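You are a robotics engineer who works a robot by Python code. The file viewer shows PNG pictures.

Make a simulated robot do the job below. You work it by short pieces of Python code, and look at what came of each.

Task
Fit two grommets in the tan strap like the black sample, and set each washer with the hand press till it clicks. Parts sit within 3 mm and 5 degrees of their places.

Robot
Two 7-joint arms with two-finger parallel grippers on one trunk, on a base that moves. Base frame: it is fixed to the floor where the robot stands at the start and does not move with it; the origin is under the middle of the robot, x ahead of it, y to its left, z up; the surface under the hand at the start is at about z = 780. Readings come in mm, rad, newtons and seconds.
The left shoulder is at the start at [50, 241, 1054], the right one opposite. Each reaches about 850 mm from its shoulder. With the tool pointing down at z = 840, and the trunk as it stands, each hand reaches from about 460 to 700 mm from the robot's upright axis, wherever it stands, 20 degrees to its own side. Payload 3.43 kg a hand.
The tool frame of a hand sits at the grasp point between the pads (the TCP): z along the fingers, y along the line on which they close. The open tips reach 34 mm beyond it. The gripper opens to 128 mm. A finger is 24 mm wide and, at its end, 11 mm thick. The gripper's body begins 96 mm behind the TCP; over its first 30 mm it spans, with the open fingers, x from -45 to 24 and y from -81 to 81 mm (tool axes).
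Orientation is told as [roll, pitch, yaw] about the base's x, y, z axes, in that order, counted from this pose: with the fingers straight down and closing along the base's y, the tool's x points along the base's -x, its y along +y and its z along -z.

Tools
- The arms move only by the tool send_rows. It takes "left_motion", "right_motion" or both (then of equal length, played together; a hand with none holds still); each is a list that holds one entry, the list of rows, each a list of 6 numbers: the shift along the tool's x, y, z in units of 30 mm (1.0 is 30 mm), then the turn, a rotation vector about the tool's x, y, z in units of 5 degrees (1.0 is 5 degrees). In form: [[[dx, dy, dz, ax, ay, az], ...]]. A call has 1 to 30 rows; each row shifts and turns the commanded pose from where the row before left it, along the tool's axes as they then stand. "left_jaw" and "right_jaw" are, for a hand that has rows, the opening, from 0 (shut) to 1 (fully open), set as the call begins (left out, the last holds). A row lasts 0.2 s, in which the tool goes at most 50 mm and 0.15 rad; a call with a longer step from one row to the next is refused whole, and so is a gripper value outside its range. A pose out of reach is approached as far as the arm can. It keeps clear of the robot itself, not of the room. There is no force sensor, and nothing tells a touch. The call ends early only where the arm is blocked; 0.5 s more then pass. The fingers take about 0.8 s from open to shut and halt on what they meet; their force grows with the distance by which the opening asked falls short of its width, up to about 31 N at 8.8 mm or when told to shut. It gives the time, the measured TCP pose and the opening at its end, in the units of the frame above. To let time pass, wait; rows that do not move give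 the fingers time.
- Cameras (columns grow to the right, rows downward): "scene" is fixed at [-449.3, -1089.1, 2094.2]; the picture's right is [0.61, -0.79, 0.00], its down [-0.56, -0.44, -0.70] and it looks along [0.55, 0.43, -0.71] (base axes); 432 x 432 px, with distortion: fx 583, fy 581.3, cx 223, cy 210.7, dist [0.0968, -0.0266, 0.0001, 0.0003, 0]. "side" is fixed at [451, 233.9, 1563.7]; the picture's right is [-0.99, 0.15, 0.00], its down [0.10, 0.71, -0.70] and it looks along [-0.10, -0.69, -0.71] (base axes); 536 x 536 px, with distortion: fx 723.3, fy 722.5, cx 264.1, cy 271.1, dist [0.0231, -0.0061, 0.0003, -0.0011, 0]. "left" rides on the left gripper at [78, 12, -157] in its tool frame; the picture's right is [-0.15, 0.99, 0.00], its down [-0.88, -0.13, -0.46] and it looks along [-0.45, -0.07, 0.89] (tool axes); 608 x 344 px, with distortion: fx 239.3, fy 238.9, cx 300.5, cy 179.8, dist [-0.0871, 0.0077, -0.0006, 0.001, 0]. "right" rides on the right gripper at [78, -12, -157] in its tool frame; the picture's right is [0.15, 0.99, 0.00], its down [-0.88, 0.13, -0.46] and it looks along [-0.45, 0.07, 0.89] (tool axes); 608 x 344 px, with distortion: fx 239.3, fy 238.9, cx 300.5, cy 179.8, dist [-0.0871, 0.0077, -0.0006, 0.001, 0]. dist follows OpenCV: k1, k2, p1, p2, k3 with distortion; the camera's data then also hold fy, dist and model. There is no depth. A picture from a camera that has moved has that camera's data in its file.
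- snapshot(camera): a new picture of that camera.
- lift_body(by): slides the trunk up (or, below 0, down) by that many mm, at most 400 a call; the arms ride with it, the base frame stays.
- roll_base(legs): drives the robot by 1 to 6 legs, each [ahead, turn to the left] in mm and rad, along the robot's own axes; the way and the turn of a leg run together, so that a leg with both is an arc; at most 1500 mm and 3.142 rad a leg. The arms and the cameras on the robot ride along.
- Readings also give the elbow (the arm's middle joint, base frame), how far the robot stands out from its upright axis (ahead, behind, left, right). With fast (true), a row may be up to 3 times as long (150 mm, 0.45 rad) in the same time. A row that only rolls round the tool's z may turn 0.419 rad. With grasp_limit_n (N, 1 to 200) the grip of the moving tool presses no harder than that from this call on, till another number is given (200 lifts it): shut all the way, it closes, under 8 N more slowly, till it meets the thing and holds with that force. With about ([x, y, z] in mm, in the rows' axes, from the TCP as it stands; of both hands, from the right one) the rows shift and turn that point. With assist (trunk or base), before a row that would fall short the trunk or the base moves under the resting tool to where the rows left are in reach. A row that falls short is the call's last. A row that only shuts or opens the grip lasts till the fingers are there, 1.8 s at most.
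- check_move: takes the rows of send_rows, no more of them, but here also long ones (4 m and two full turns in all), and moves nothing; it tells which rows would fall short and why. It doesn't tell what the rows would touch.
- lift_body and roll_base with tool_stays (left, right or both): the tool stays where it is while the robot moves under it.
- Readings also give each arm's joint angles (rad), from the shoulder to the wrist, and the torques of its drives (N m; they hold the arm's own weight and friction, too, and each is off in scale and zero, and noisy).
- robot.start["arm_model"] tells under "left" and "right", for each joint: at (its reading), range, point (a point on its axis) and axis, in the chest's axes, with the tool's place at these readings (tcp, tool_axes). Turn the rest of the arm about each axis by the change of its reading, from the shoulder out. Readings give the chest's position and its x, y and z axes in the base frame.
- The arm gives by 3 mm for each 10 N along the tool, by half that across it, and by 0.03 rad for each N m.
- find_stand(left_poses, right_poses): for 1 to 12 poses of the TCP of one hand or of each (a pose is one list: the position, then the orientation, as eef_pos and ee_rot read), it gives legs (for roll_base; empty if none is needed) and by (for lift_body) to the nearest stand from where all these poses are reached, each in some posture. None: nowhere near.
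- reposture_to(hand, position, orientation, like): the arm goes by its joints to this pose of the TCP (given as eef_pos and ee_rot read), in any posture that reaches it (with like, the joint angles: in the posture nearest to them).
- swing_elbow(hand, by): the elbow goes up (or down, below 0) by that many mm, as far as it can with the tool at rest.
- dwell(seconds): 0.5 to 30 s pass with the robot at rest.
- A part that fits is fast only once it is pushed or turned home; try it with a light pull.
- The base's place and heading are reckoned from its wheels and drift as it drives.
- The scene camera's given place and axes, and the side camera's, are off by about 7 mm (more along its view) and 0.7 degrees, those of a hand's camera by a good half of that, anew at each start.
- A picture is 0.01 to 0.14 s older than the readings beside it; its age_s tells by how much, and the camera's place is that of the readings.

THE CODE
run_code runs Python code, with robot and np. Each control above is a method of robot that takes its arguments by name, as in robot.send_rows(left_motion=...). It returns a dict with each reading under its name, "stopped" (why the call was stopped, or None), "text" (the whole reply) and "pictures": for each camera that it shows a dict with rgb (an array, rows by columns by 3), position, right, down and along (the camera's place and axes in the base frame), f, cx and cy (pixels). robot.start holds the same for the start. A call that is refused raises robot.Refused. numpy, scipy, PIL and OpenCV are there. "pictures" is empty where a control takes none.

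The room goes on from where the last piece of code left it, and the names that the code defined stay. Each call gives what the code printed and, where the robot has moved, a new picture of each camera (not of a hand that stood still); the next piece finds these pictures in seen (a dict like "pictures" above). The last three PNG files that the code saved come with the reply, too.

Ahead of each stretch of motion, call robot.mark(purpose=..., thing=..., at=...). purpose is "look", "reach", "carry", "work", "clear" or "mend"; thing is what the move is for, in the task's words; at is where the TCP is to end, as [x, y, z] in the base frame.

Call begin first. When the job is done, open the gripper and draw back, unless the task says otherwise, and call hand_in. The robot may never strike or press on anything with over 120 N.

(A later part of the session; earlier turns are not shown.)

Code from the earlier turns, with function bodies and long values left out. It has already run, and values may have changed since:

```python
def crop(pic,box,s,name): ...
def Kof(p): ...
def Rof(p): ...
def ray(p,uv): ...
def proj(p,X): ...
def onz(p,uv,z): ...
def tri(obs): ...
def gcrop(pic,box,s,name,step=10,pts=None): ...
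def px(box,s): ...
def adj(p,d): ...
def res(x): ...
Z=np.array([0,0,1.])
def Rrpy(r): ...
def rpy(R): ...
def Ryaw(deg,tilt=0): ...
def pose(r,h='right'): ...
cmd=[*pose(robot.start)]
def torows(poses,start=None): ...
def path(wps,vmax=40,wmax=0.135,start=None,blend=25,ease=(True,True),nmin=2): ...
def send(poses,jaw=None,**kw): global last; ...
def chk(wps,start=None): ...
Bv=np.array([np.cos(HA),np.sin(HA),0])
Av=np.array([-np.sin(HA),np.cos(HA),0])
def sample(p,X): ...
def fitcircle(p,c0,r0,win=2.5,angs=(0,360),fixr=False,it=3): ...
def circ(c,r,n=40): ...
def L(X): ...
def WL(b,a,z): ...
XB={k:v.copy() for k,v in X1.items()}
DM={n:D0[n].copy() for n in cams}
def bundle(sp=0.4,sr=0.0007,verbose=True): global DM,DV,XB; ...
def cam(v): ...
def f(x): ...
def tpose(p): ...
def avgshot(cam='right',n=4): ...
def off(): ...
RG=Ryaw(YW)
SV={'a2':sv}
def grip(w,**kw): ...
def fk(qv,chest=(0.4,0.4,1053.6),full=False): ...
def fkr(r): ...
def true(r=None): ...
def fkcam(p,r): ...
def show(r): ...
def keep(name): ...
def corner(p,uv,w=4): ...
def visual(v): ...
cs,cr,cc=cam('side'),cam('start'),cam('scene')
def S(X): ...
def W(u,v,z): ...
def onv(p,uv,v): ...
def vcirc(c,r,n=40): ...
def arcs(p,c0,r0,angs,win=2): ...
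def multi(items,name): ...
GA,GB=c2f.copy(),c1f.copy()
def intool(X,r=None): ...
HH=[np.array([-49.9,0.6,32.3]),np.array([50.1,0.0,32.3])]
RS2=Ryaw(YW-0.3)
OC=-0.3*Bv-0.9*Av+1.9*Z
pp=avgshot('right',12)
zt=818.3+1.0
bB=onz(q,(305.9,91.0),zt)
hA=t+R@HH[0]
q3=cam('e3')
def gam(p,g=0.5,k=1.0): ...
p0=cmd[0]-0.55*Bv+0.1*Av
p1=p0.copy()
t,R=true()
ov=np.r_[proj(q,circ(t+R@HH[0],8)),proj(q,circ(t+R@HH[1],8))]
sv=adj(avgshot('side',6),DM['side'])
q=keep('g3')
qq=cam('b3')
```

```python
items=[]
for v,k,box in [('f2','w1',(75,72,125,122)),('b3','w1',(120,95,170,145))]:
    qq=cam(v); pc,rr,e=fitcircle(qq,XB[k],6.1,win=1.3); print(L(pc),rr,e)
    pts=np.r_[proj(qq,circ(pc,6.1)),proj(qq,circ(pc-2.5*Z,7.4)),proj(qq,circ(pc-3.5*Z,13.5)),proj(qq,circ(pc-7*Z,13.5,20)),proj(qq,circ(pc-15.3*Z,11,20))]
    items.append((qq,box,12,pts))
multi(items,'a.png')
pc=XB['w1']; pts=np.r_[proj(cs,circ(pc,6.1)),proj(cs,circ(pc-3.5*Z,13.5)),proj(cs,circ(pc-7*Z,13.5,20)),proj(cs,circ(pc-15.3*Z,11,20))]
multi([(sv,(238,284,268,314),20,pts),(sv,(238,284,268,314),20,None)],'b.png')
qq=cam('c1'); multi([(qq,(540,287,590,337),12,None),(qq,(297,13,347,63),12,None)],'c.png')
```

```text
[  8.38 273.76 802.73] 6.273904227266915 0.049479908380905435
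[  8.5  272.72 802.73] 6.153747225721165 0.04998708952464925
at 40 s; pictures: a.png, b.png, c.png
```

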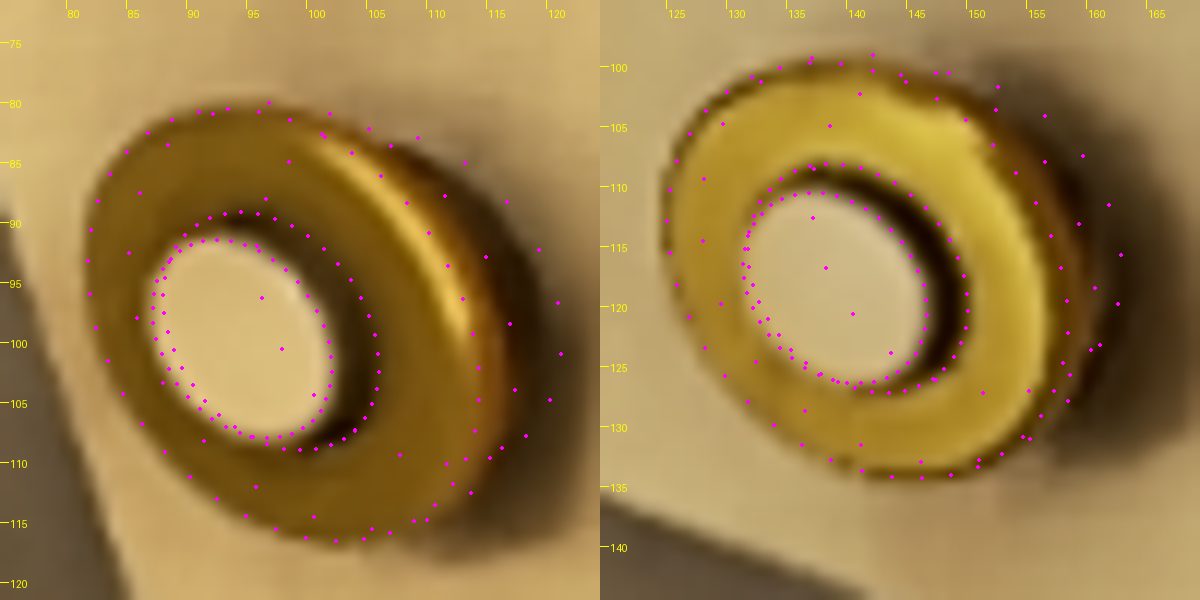

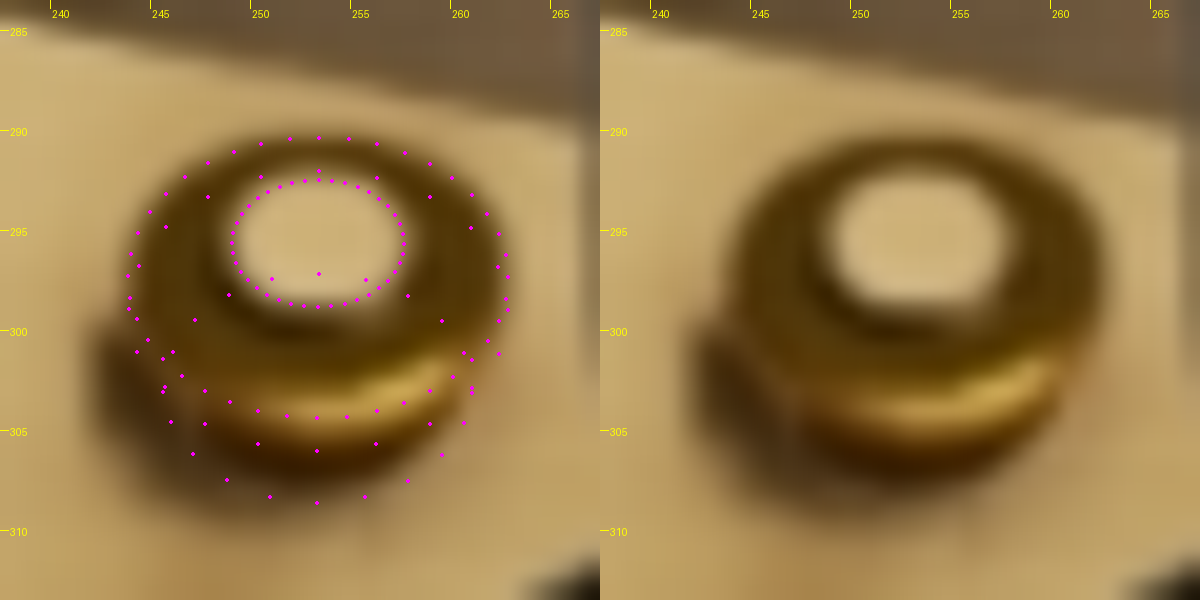

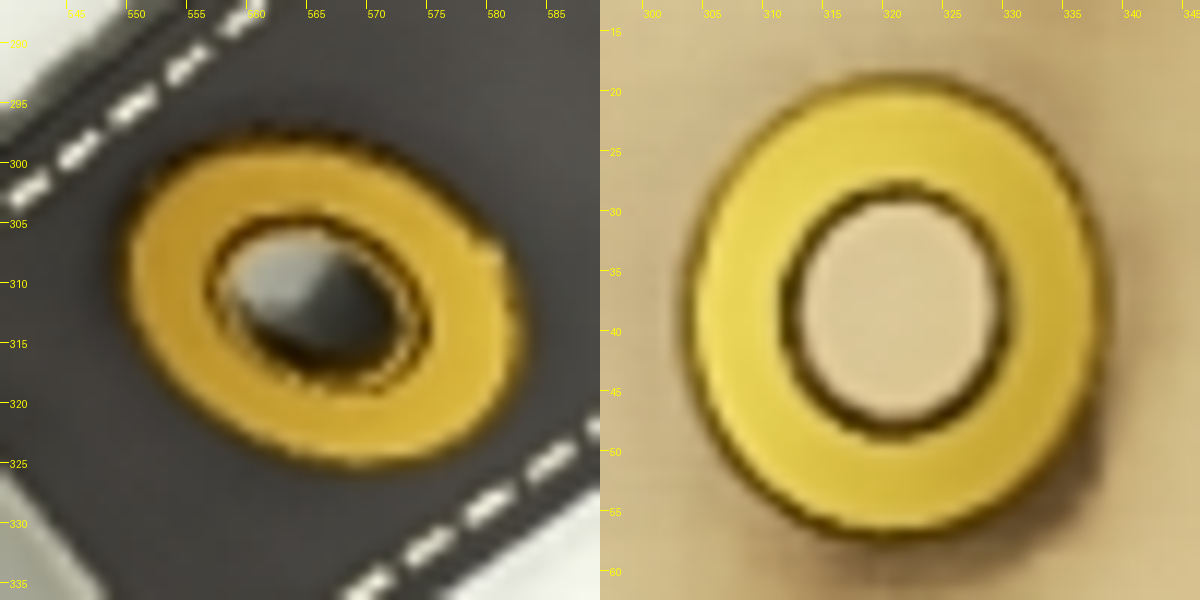

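```python
OC=0.0*Bv-1.0*Av+2.1*Z
q=cam('g3'); t,R=true()
w=XB['w2']
robot.mark(purpose='reach',thing='first washer',at=[float(w[0]),float(w[1]),830.])
r=send(path([(cmd[0]+22*Z,RG,14),(np.array([w[0],w[1],866])-OC,RG,36),(np.array([w[0],w[1],846])-OC,RG,12)],blend=20))
q=keep('h1'); t,R=true()
pc,rr,e=fitcircle(q,w,6.15,win=1.3); wc,r2,e2=fitcircle(q,w-3.7*Z,13.6,win=1.5); print(L(pc),rr,e,L(wc),r2,e2)
gcrop(q,(255,110,345,200),10,'a.png',pts=np.r_[proj(q,circ(pc,6.15)),proj(q,circ(wc,r2))])
```

```text
t 42.2 stopped None L [ 20.89 321.46 845.68] true-cmd [-0.3  -0.56  1.78] read-cmd [0.69 0.13 1.4 ] roterr [-0.29 -0.05 -0.4 ] grip 53.5 chestz 1054.3
  q [-0.365, 1.93, 0.246, 1.991, -1.319, 1.314, -0.92] tau [6.36, 8.77, 5.73, -1.94, 0.13, -0.03, 0.01]
h1 camgiven-fk [ 2.6  -0.4  -0.18]
[ 21.21 321.45 802.81] 6.182032211113594 0.04800426043404478 [ 21.26 321.41 799.11] 13.932858491295715 0.10219511260783998
at 42 s; pictures: scene, right, side, a.png
```

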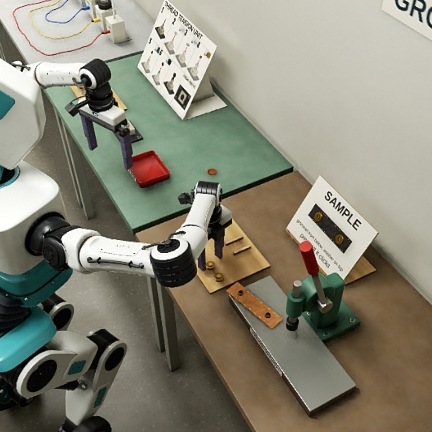

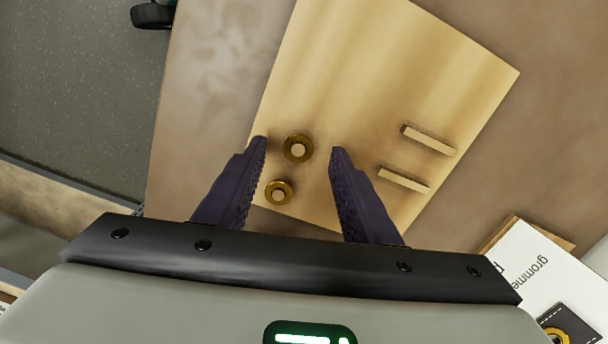

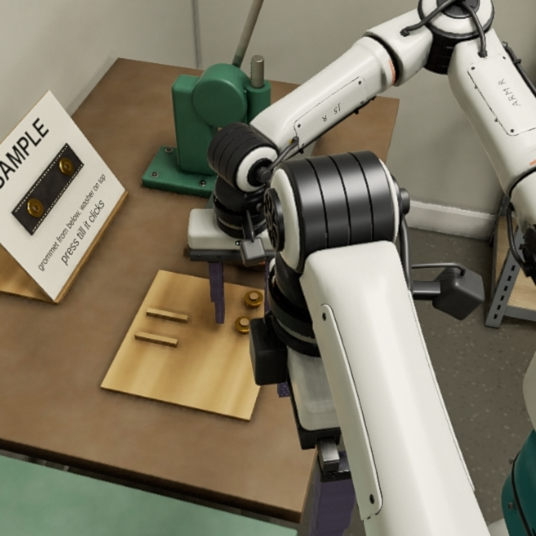

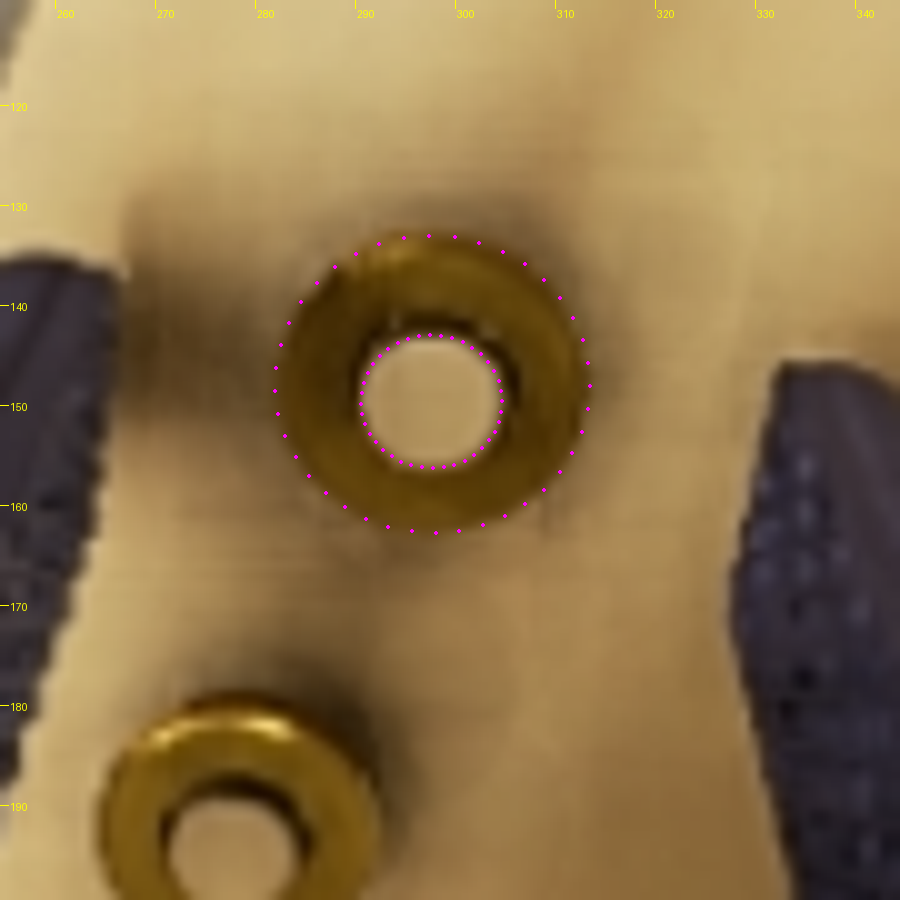

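```python
tgt=cmd[0]+0.3*Bv; tgt[2]=829.6-2.0
r=send(path([(tgt,RG,8)],blend=12),jaw=34)
r=grip(24.8,grasp_limit_n=6)
q=keep('h2'); t,R=true()
gcrop(q,(255,110,345,200),10,'a.png')
```

```text
t 43.4 stopped None L [ 21.22 320.24 830.22] true-cmd [-0.26 -1.78  2.62] read-cmd [ 0.7  -0.63  2.5 ] roterr [-0.15 -0.19 -0.37] grip 41.8 chestz 1054.3
  q [-0.398, 1.922, 0.234, 1.993, -1.346, 1.274, -0.918] tau [7.33, 8.38, 5.01, -1.22, -0.06, -0.04, 0.06]
t 44.5 stopped None L [ 20.99 320.88 830.13] true-cmd [-0.49 -1.15  2.53] read-cmd [ 0.8  -0.62  2.6 ] roterr [-0.04 -0.13 -0.25] grip 26.5 chestz 1054.3
  q [-0.4, 1.922, 0.236, 1.993, -1.344, 1.274, -0.92] tau [6.96, 8.41, 5.33, -1.6, -0.03, 0.04, 0.03]
h2 camgiven-fk [ 0.65  0.1  -0.07]
at 45 s; pictures: scene, right, side, a.png
```

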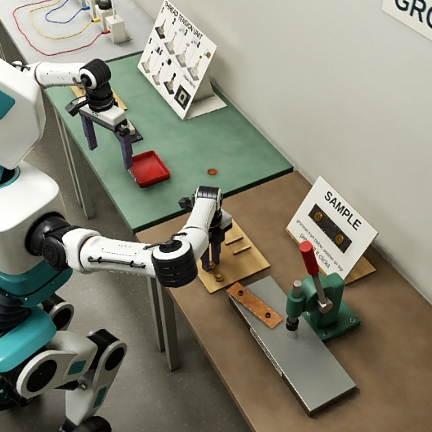

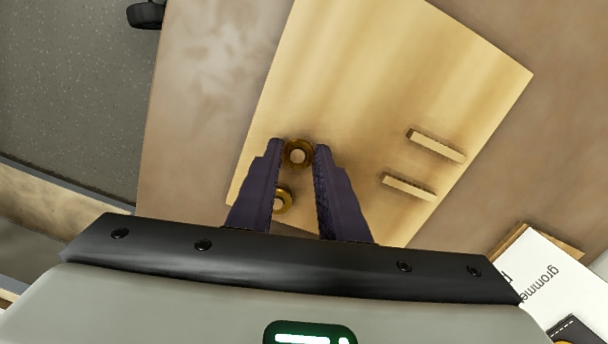

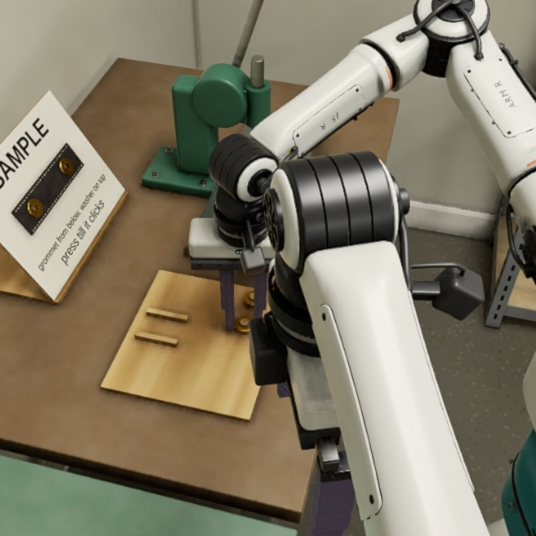

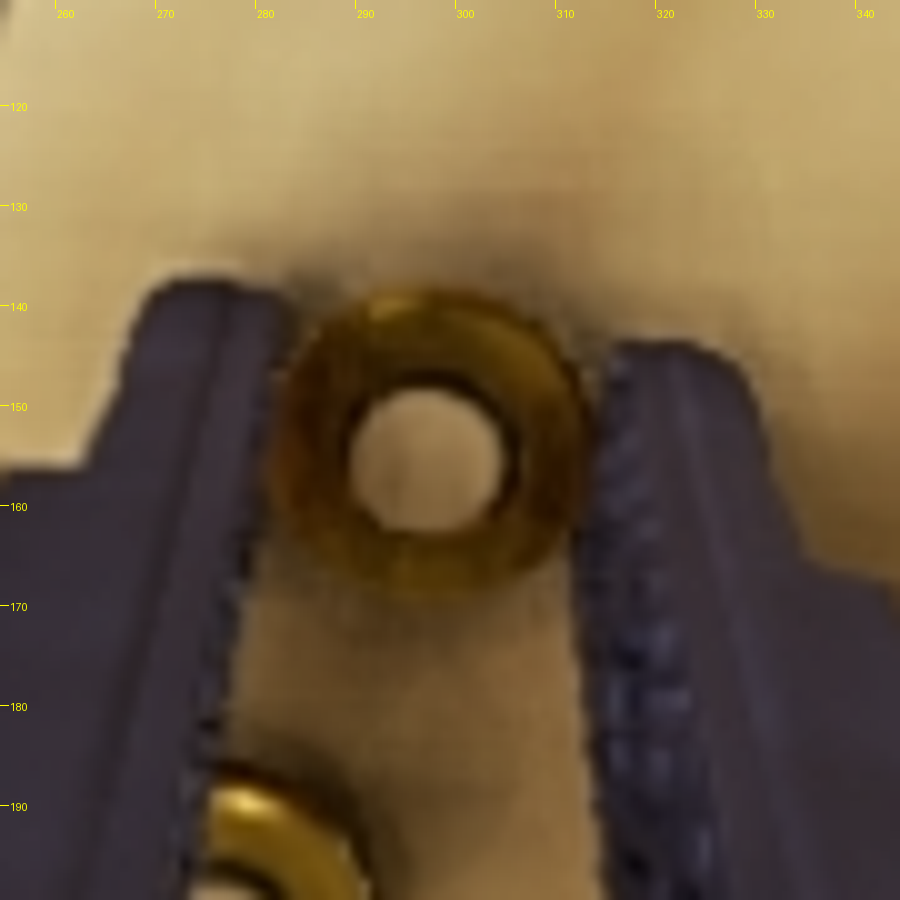

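```python
wc,r2,e2=fitcircle(q,np.array([t[0],t[1],799.1]),13.8,win=1.2); WH=intool(wc); print(WH,r2,e2)
OC=-0.3*Bv-1.0*Av+2.2*Z
Tt=GA-RG@WH; Tt[2]=0
robot.mark(purpose='carry',thing='first washer',at=[float(Tt[0]),float(Tt[1]),848.])
r=send(path([(cmd[0]+10*Z,RG,6),(cmd[0]+38*Z,RG,18),(Tt+868*Z-OC+30*Av,RG,34),(Tt+866*Z-OC,RG,18),(Tt+855*Z-OC,RG,7)],blend=20))
q=keep('i1'); t,R=true()
multi([(gam(q,0.7,1.5),(277,133,317,173),15,None),(gam(q,0.7,1.5),(277,133,317,173),15,np.r_[proj(q,circ(t+R@WH,13.8)),proj(q,circ(t+R@WH+1.2*Z,7.4)),proj(q,circ(GA+8*Z,6.4))])],'a.png')
gcrop(q,(270,0,370,100),9,'b.png',pts=proj(q,circ(GB+8*Z,6.4)))
```

```text
[ 0.76  0.7  31.03] 13.460508597061889 0.28938388739764787
t 47.8 stopped None L [  2.93  81.76 855.23] true-cmd [-0.63 -1.01  2.43] read-cmd [-0.64  0.15  1.  ] roterr [-0.16 -0.18 -0.23] grip 26.5 chestz 1054.1
  q [0.387, 1.834, -0.571, 1.435, -1.306, 1.435, -1.696] tau [4.26, 13.48, 5.67, -1.36, 0.01, -0.06, 0.08]
i1 camgiven-fk [-0.42 -0.48 -0.3 ]
at 48 s; pictures: scene, right, side, a.png, b.png
```

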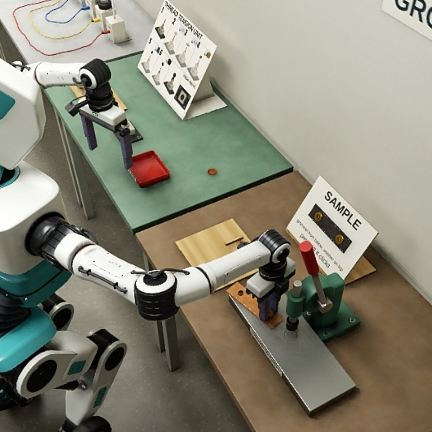

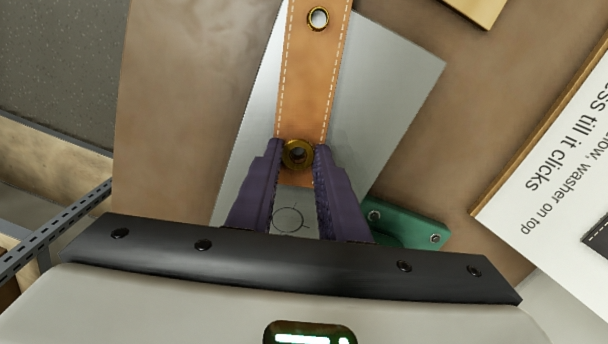

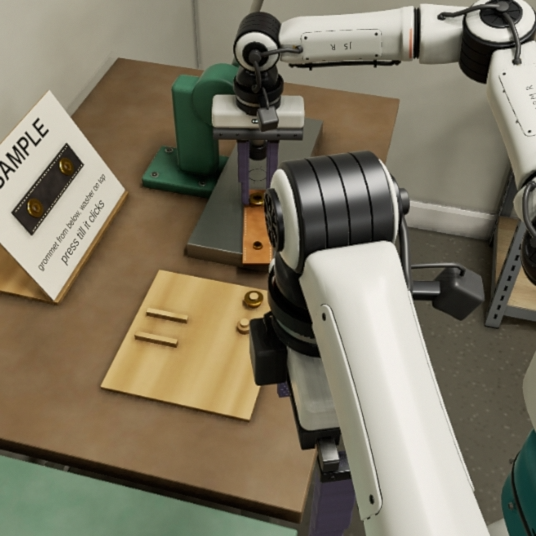

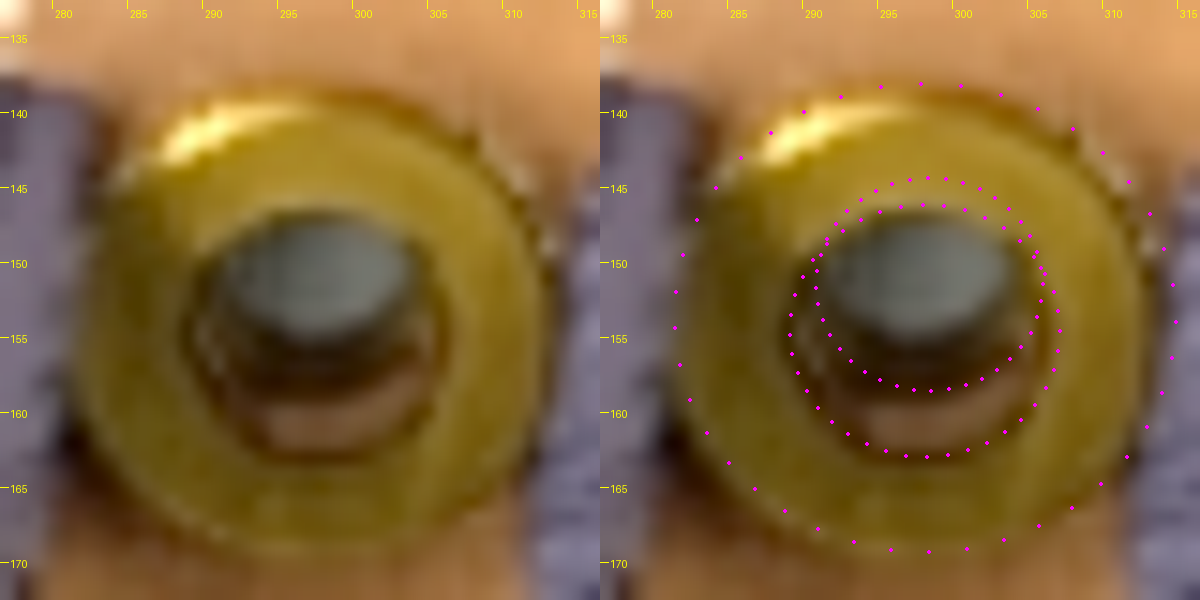

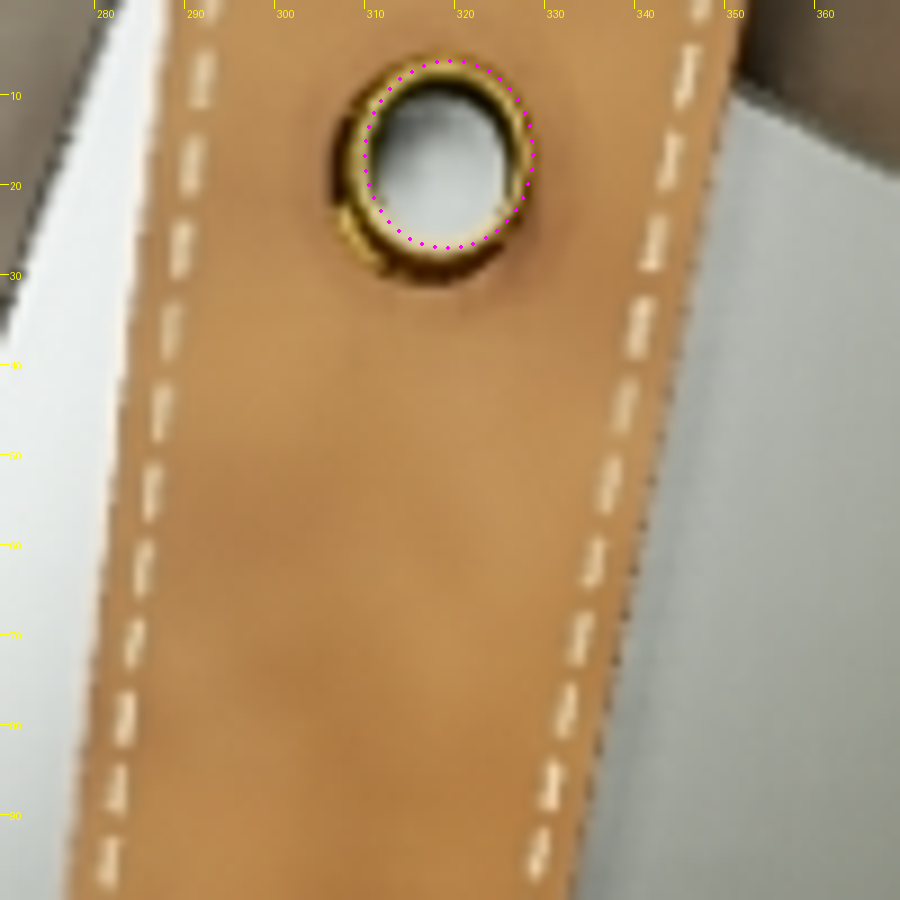

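```python
zt=t[2]-30.0
wh=onz(q,(297.5,154.9),zt); ba=onz(q,(297.6,151.4),818.3+0.1); print(L(wh),L(ba),intool(wh))
d=(ba-wh)*[1,1,0]; print('corr',d@Bv,d@Av)
p0=cmd[0]+d; p1=p0.copy(); p1[2]=849.3-2.2
r=send(path([(p0-0.5*Z,RG,1.0),(p1,RG,2.0)],blend=10))
q=keep('i2'); t,R=true()
multi([(gam(cam('i1'),0.7,1.5),(277,133,317,173),15,None),(gam(q,0.7,1.5),(277,133,317,173),15,None)],'a.png')
sv=adj(avgshot('side',6),DM['side']); gcrop(gam(sv,0.8,1.3),(235,170,280,225),16,'c.png')
```

```text
[  3.23  82.11 825.23] [  3.2   82.61 818.4 ] [ 0.42  0.19 30.  ]
corr -0.02296164838364728 0.4920750025235965
t 48.9 stopped None L [  2.34  81.39 849.82] true-cmd [-1.19 -1.87  2.72] read-cmd [-0.23 -0.9   2.5 ] roterr [-0.11 -0.11 -0.3 ] grip 26.5 chestz 1054.1
  q [0.387, 1.831, -0.585, 1.436, -1.306, 1.422, -1.696] tau [4.44, 12.8, 5.44, -1.47, 0.09, -0.04, 0.01]
i2 camgiven-fk [ 0.91 -0.99 -1.16]
at 49 s; pictures: scene, right, side, a.png, c.png
```

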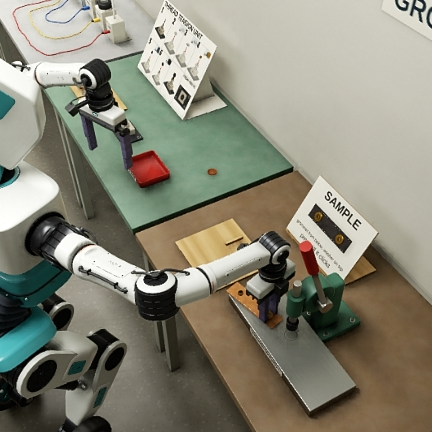

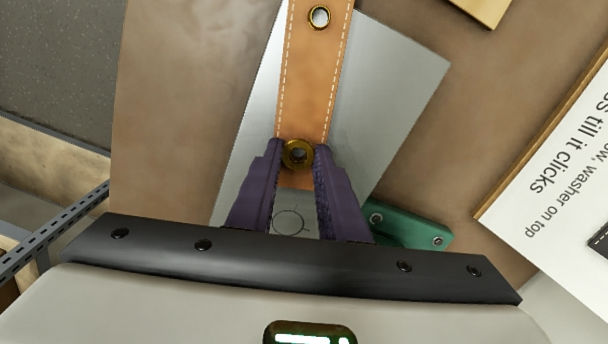

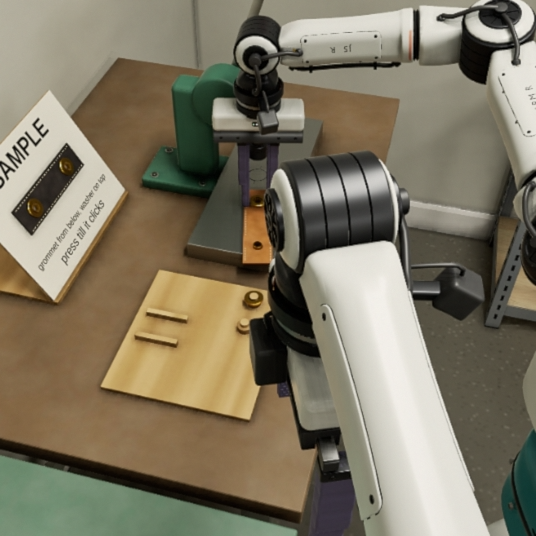

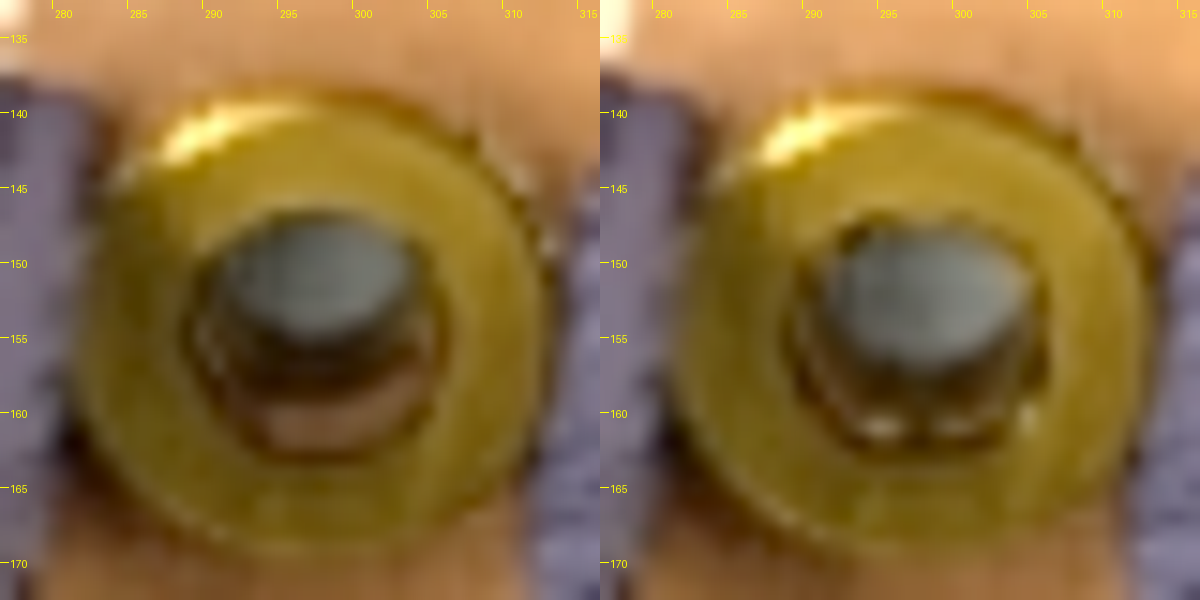

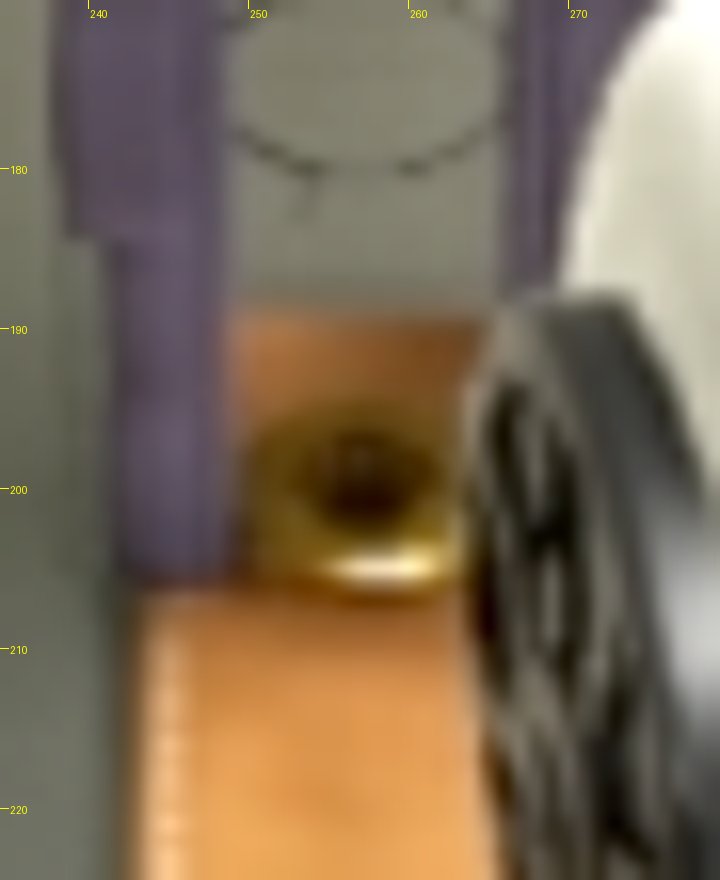

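```python
r=send([(cmd[0]-0.8*Z,RG),(cmd[0]-1.6*Z,RG)])
q=keep('i3')
r=grip(35)
q=keep('i4'); t,R=true()
multi([(gam(cam('i3'),0.7,1.5),(277,133,317,173),15,None),(gam(q,0.7,1.5),(277,133,317,173),15,None)],'a.png')
sv=adj(avgshot('side',6),DM['side']); gcrop(gam(sv,0.8,1.3),(235,170,280,225),16,'c.png')
```

```text
t 49.4 stopped None L [  2.64  81.64 848.76] true-cmd [-0.9  -1.63  3.26] read-cmd [-0.97 -1.41  1.8 ] roterr [-0.15 -0.19 -0.23] grip 26.5 chestz 1054.1
  q [0.387, 1.831, -0.588, 1.438, -1.306, 1.417, -1.696] tau [4.49, 12.32, 5.41, -1.62, 0.01, -0.04, -0.02]
i3 camgiven-fk [0.76 0.01 0.65]
t 50.2 stopped None L [  2.61  81.83 848.76] true-cmd [-0.93 -1.43  3.26] read-cmd [-0.78 -1.28  1.8 ] roterr [-0.15 -0.19 -0.23] grip 36.0 chestz 1054.1
  q [0.387, 1.831, -0.588, 1.438, -1.306, 1.417, -1.696] tau [3.65, 11.98, 4.57, -1.35, 0.13, 0.21, 0.0]
i4 camgiven-fk [ 0.98 -0.06  0.55]
at 50 s; pictures: scene, right, side, a.png, c.png
```

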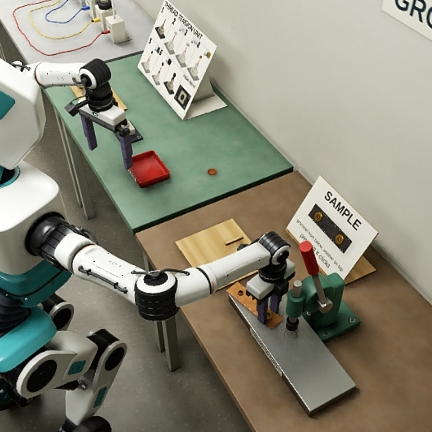

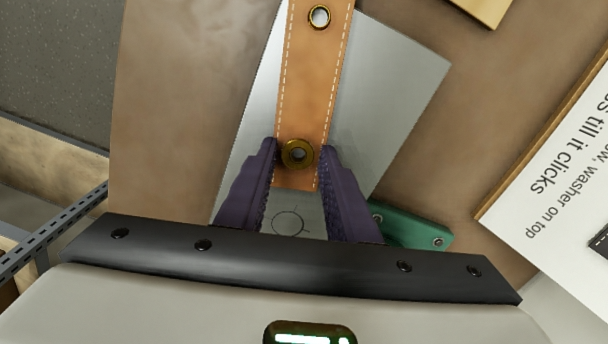

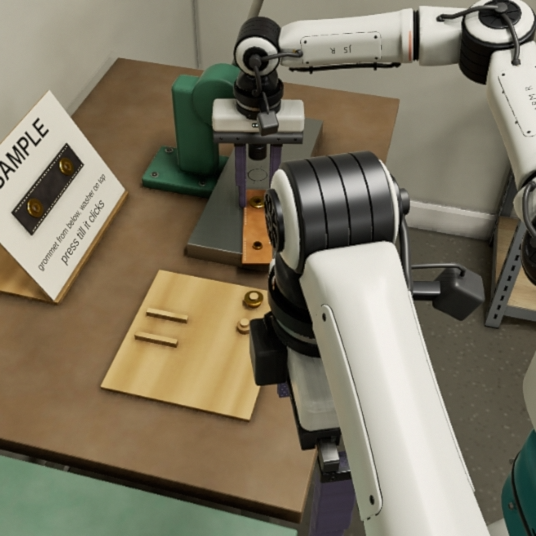

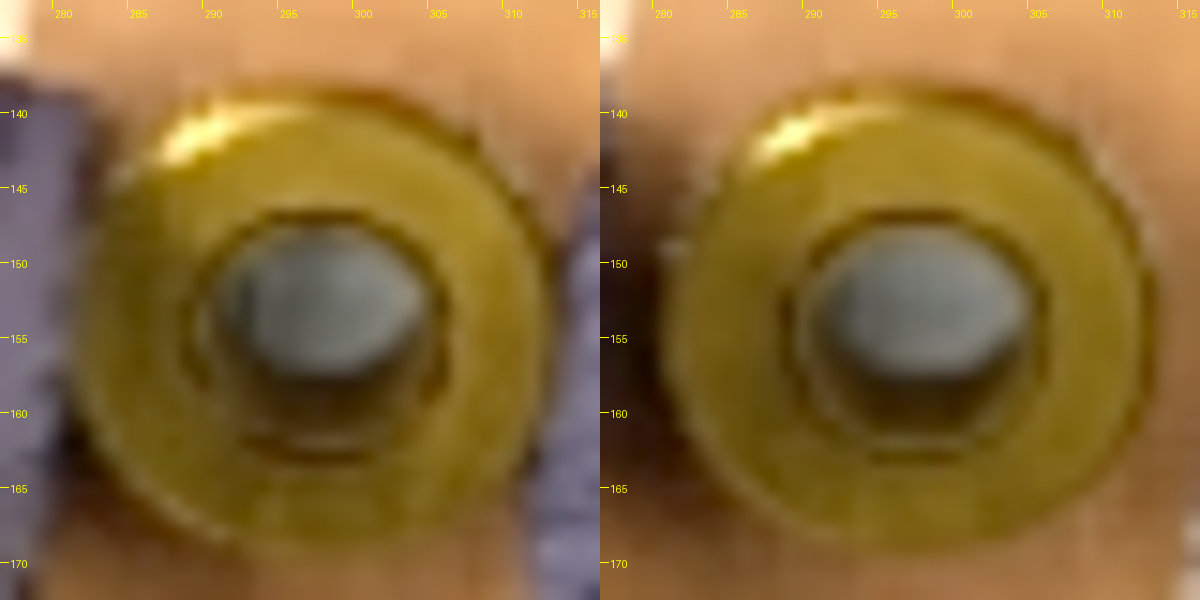

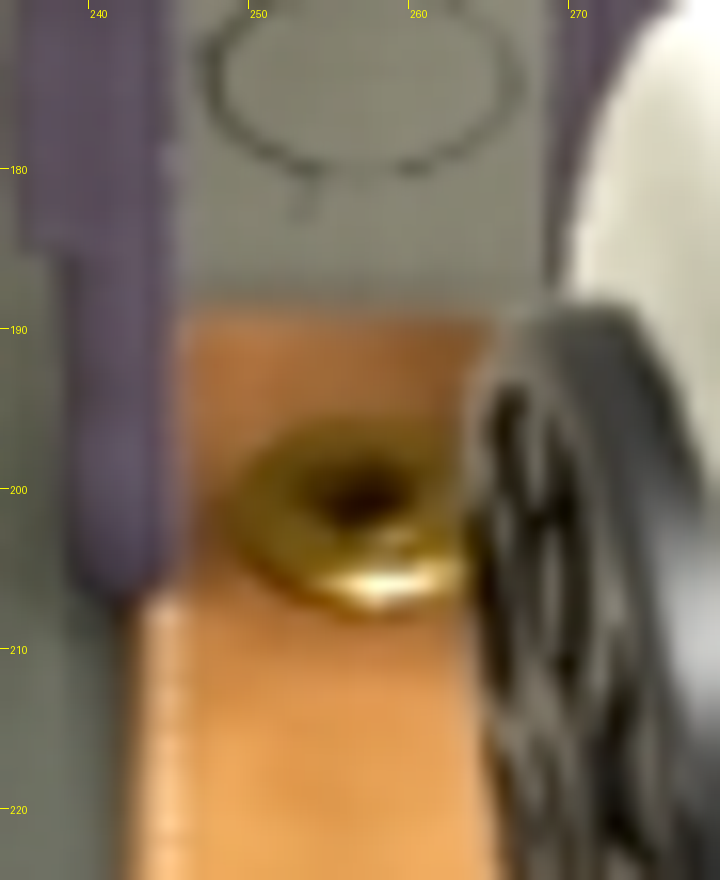

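```python
OC=-0.2*Bv-1.0*Av+2.3*Z
w=XB['w1']
robot.mark(purpose='reach',thing='second washer',at=[float(w[0]),float(w[1]),830.])
r=send(path([(cmd[0]+20*Z,RG,12),(np.array([w[0],w[1],866])-OC,RG,36),(np.array([w[0],w[1],846])-OC,RG,12)],blend=20))
q=keep('j1'); t,R=true()
pc,rr,e=fitcircle(q,w,6.15,win=1.3); wc,r2,e2=fitcircle(q,w-3.7*Z,13.6,win=1.5); print(L(pc),rr,e,L(wc),r2,e2,intool(wc))
gcrop(q,(255,110,345,240),8,'a.png',pts=np.r_[proj(q,circ(pc,6.15)),proj(q,circ(wc,r2))])
sv=adj(avgshot('side',8),DM['side']); SV['j1']=sv; gcrop(gam(sv,0.8,1.3),(235,130,280,225),11,'c.png')
```

```text
t 52.9 stopped None L [  8.17 273.05 845.43] true-cmd [-0.6  -0.66  1.73] read-cmd [ 0.27 -0.16  2.5 ] roterr [-0.15 -0.09 -0.22] grip 35.2 chestz 1054.2
  q [0.024, 1.698, -0.024, 1.962, -1.456, 1.522, -1.035] tau [6.25, 10.11, 5.39, -0.63, 0.0, -0.09, -0.03]
j1 camgiven-fk [1.09 0.51 0.18]
[  8.45 273.04 802.73] 6.153636084073469 0.05355430445042808 [  8.47 272.86 799.03] 13.731938845012658 0.1257041059765729 [-0.08  0.21 46.39]
at 53 s; pictures: scene, right, side, a.png, c.png
```

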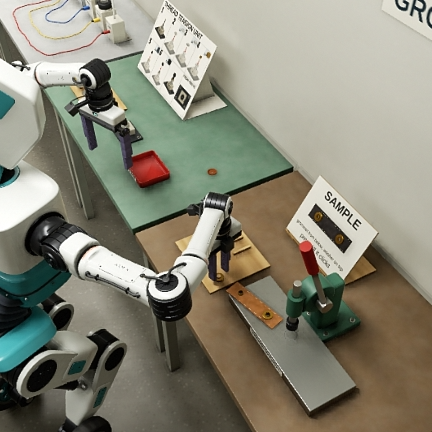

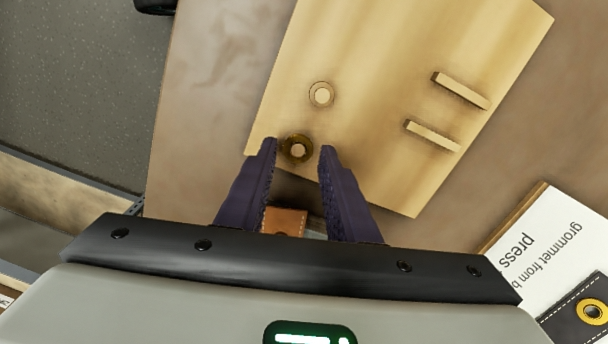

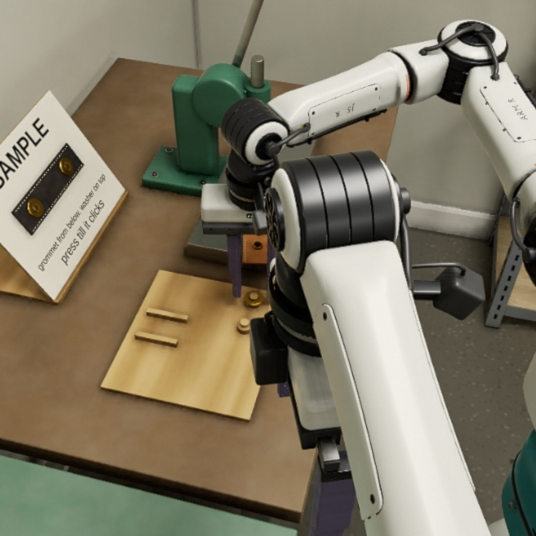

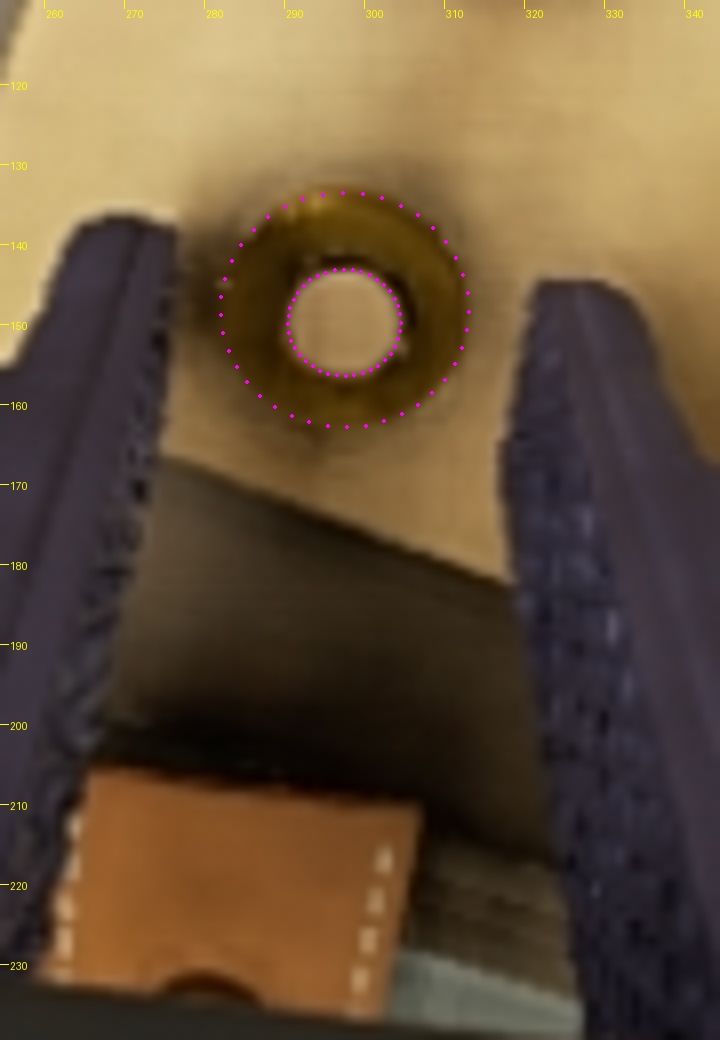

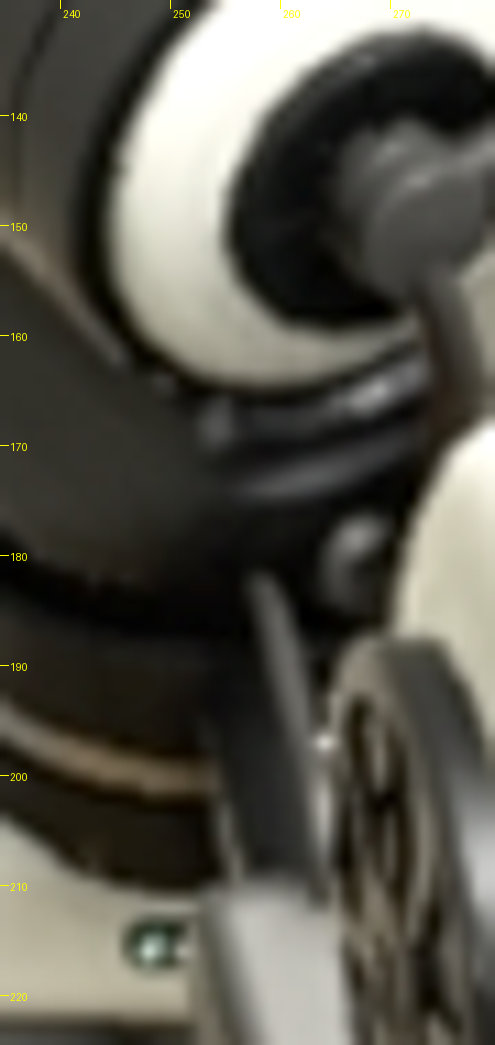

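```python
tgt=cmd[0]+0.2*Bv; tgt[2]=829.6-2.0
r=send(path([(tgt,RG,8)],blend=12))
r=grip(24.8,grasp_limit_n=6)
q=keep('j2'); t,R=true()
gcrop(q,(255,110,345,200),8,'b.png')
assert 25.8<r['right_grip_width']<28
WH=np.array([0.3,0.2,31.0])
OC=-0.5*Bv-1.1*Av+2.3*Z
GB2=WL(3.6,182.5,810.3)
Tt=GB2-RG@WH; Tt[2]=0
robot.mark(purpose='carry',thing='second washer',at=[float(Tt[0]),float(Tt[1]),848.])
r=send(path([(cmd[0]+10*Z,RG,6),(cmd[0]+37*Z,RG,18),(Tt+865*Z-OC,RG,24),(Tt+855*Z-OC,RG,7)],blend=18))
q=keep('k1'); t,R=true()
multi([(gam(q,0.7,1.5),(277,133,317,173),15,None),(gam(q,0.7,1.5),(277,133,317,173),15,np.r_[proj(q,circ(t+R@WH,13.8)),proj(q,circ(t+R@WH+1.2*Z,7.4)),proj(q,circ(GB2+8*Z,6.4))])],'a.png')
```

```text
t 54.0 stopped None L [  7.89 270.73 830.03] true-cmd [-1.08 -2.99  2.43] read-cmd [-0.41 -1.04  1.7 ] roterr [-0.24 -0.07 -0.23] grip 35.2 chestz 1055.9
  q [-0.01, 1.735, -0.072, 1.967, -1.454, 1.433, -1.037] tau [6.33, 9.95, 5.1, -1.1, 0.04, 0.02, 0.01]
t 55.2 stopped None L [  8.06 271.1  829.81] true-cmd [-0.91 -2.61  2.21] read-cmd [-0.3  -1.12  1.6 ] roterr [-0.12 -0.12 -0.17] grip 26.0 chestz 1055.8
  q [-0.009, 1.733, -0.072, 1.967, -1.454, 1.433, -1.038] tau [5.62, 10.22, 5.45, -0.91, 0.05, 0.06, -0.02]
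j2 camgiven-fk [ 1.08  1.61 -0.14]
t 57.5 stopped None L [  3.12 179.21 855.8 ] true-cmd [-0.78 -4.09  3.1 ] read-cmd [-0.85 -1.3   3.8 ] roterr [-0.24 -0.18 -0.17] grip 26.0 chestz 1055.8
  q [0.344, 1.873, -0.49, 1.768, -1.318, 1.389, -1.37] tau [4.33, 11.03, 5.56, -1.52, -0.03, -0.05, 0.05]
k1 camgiven-fk [ 0.86  2.16 -0.67]
at 57 s; pictures: scene, right, side, b.png, a.png
```

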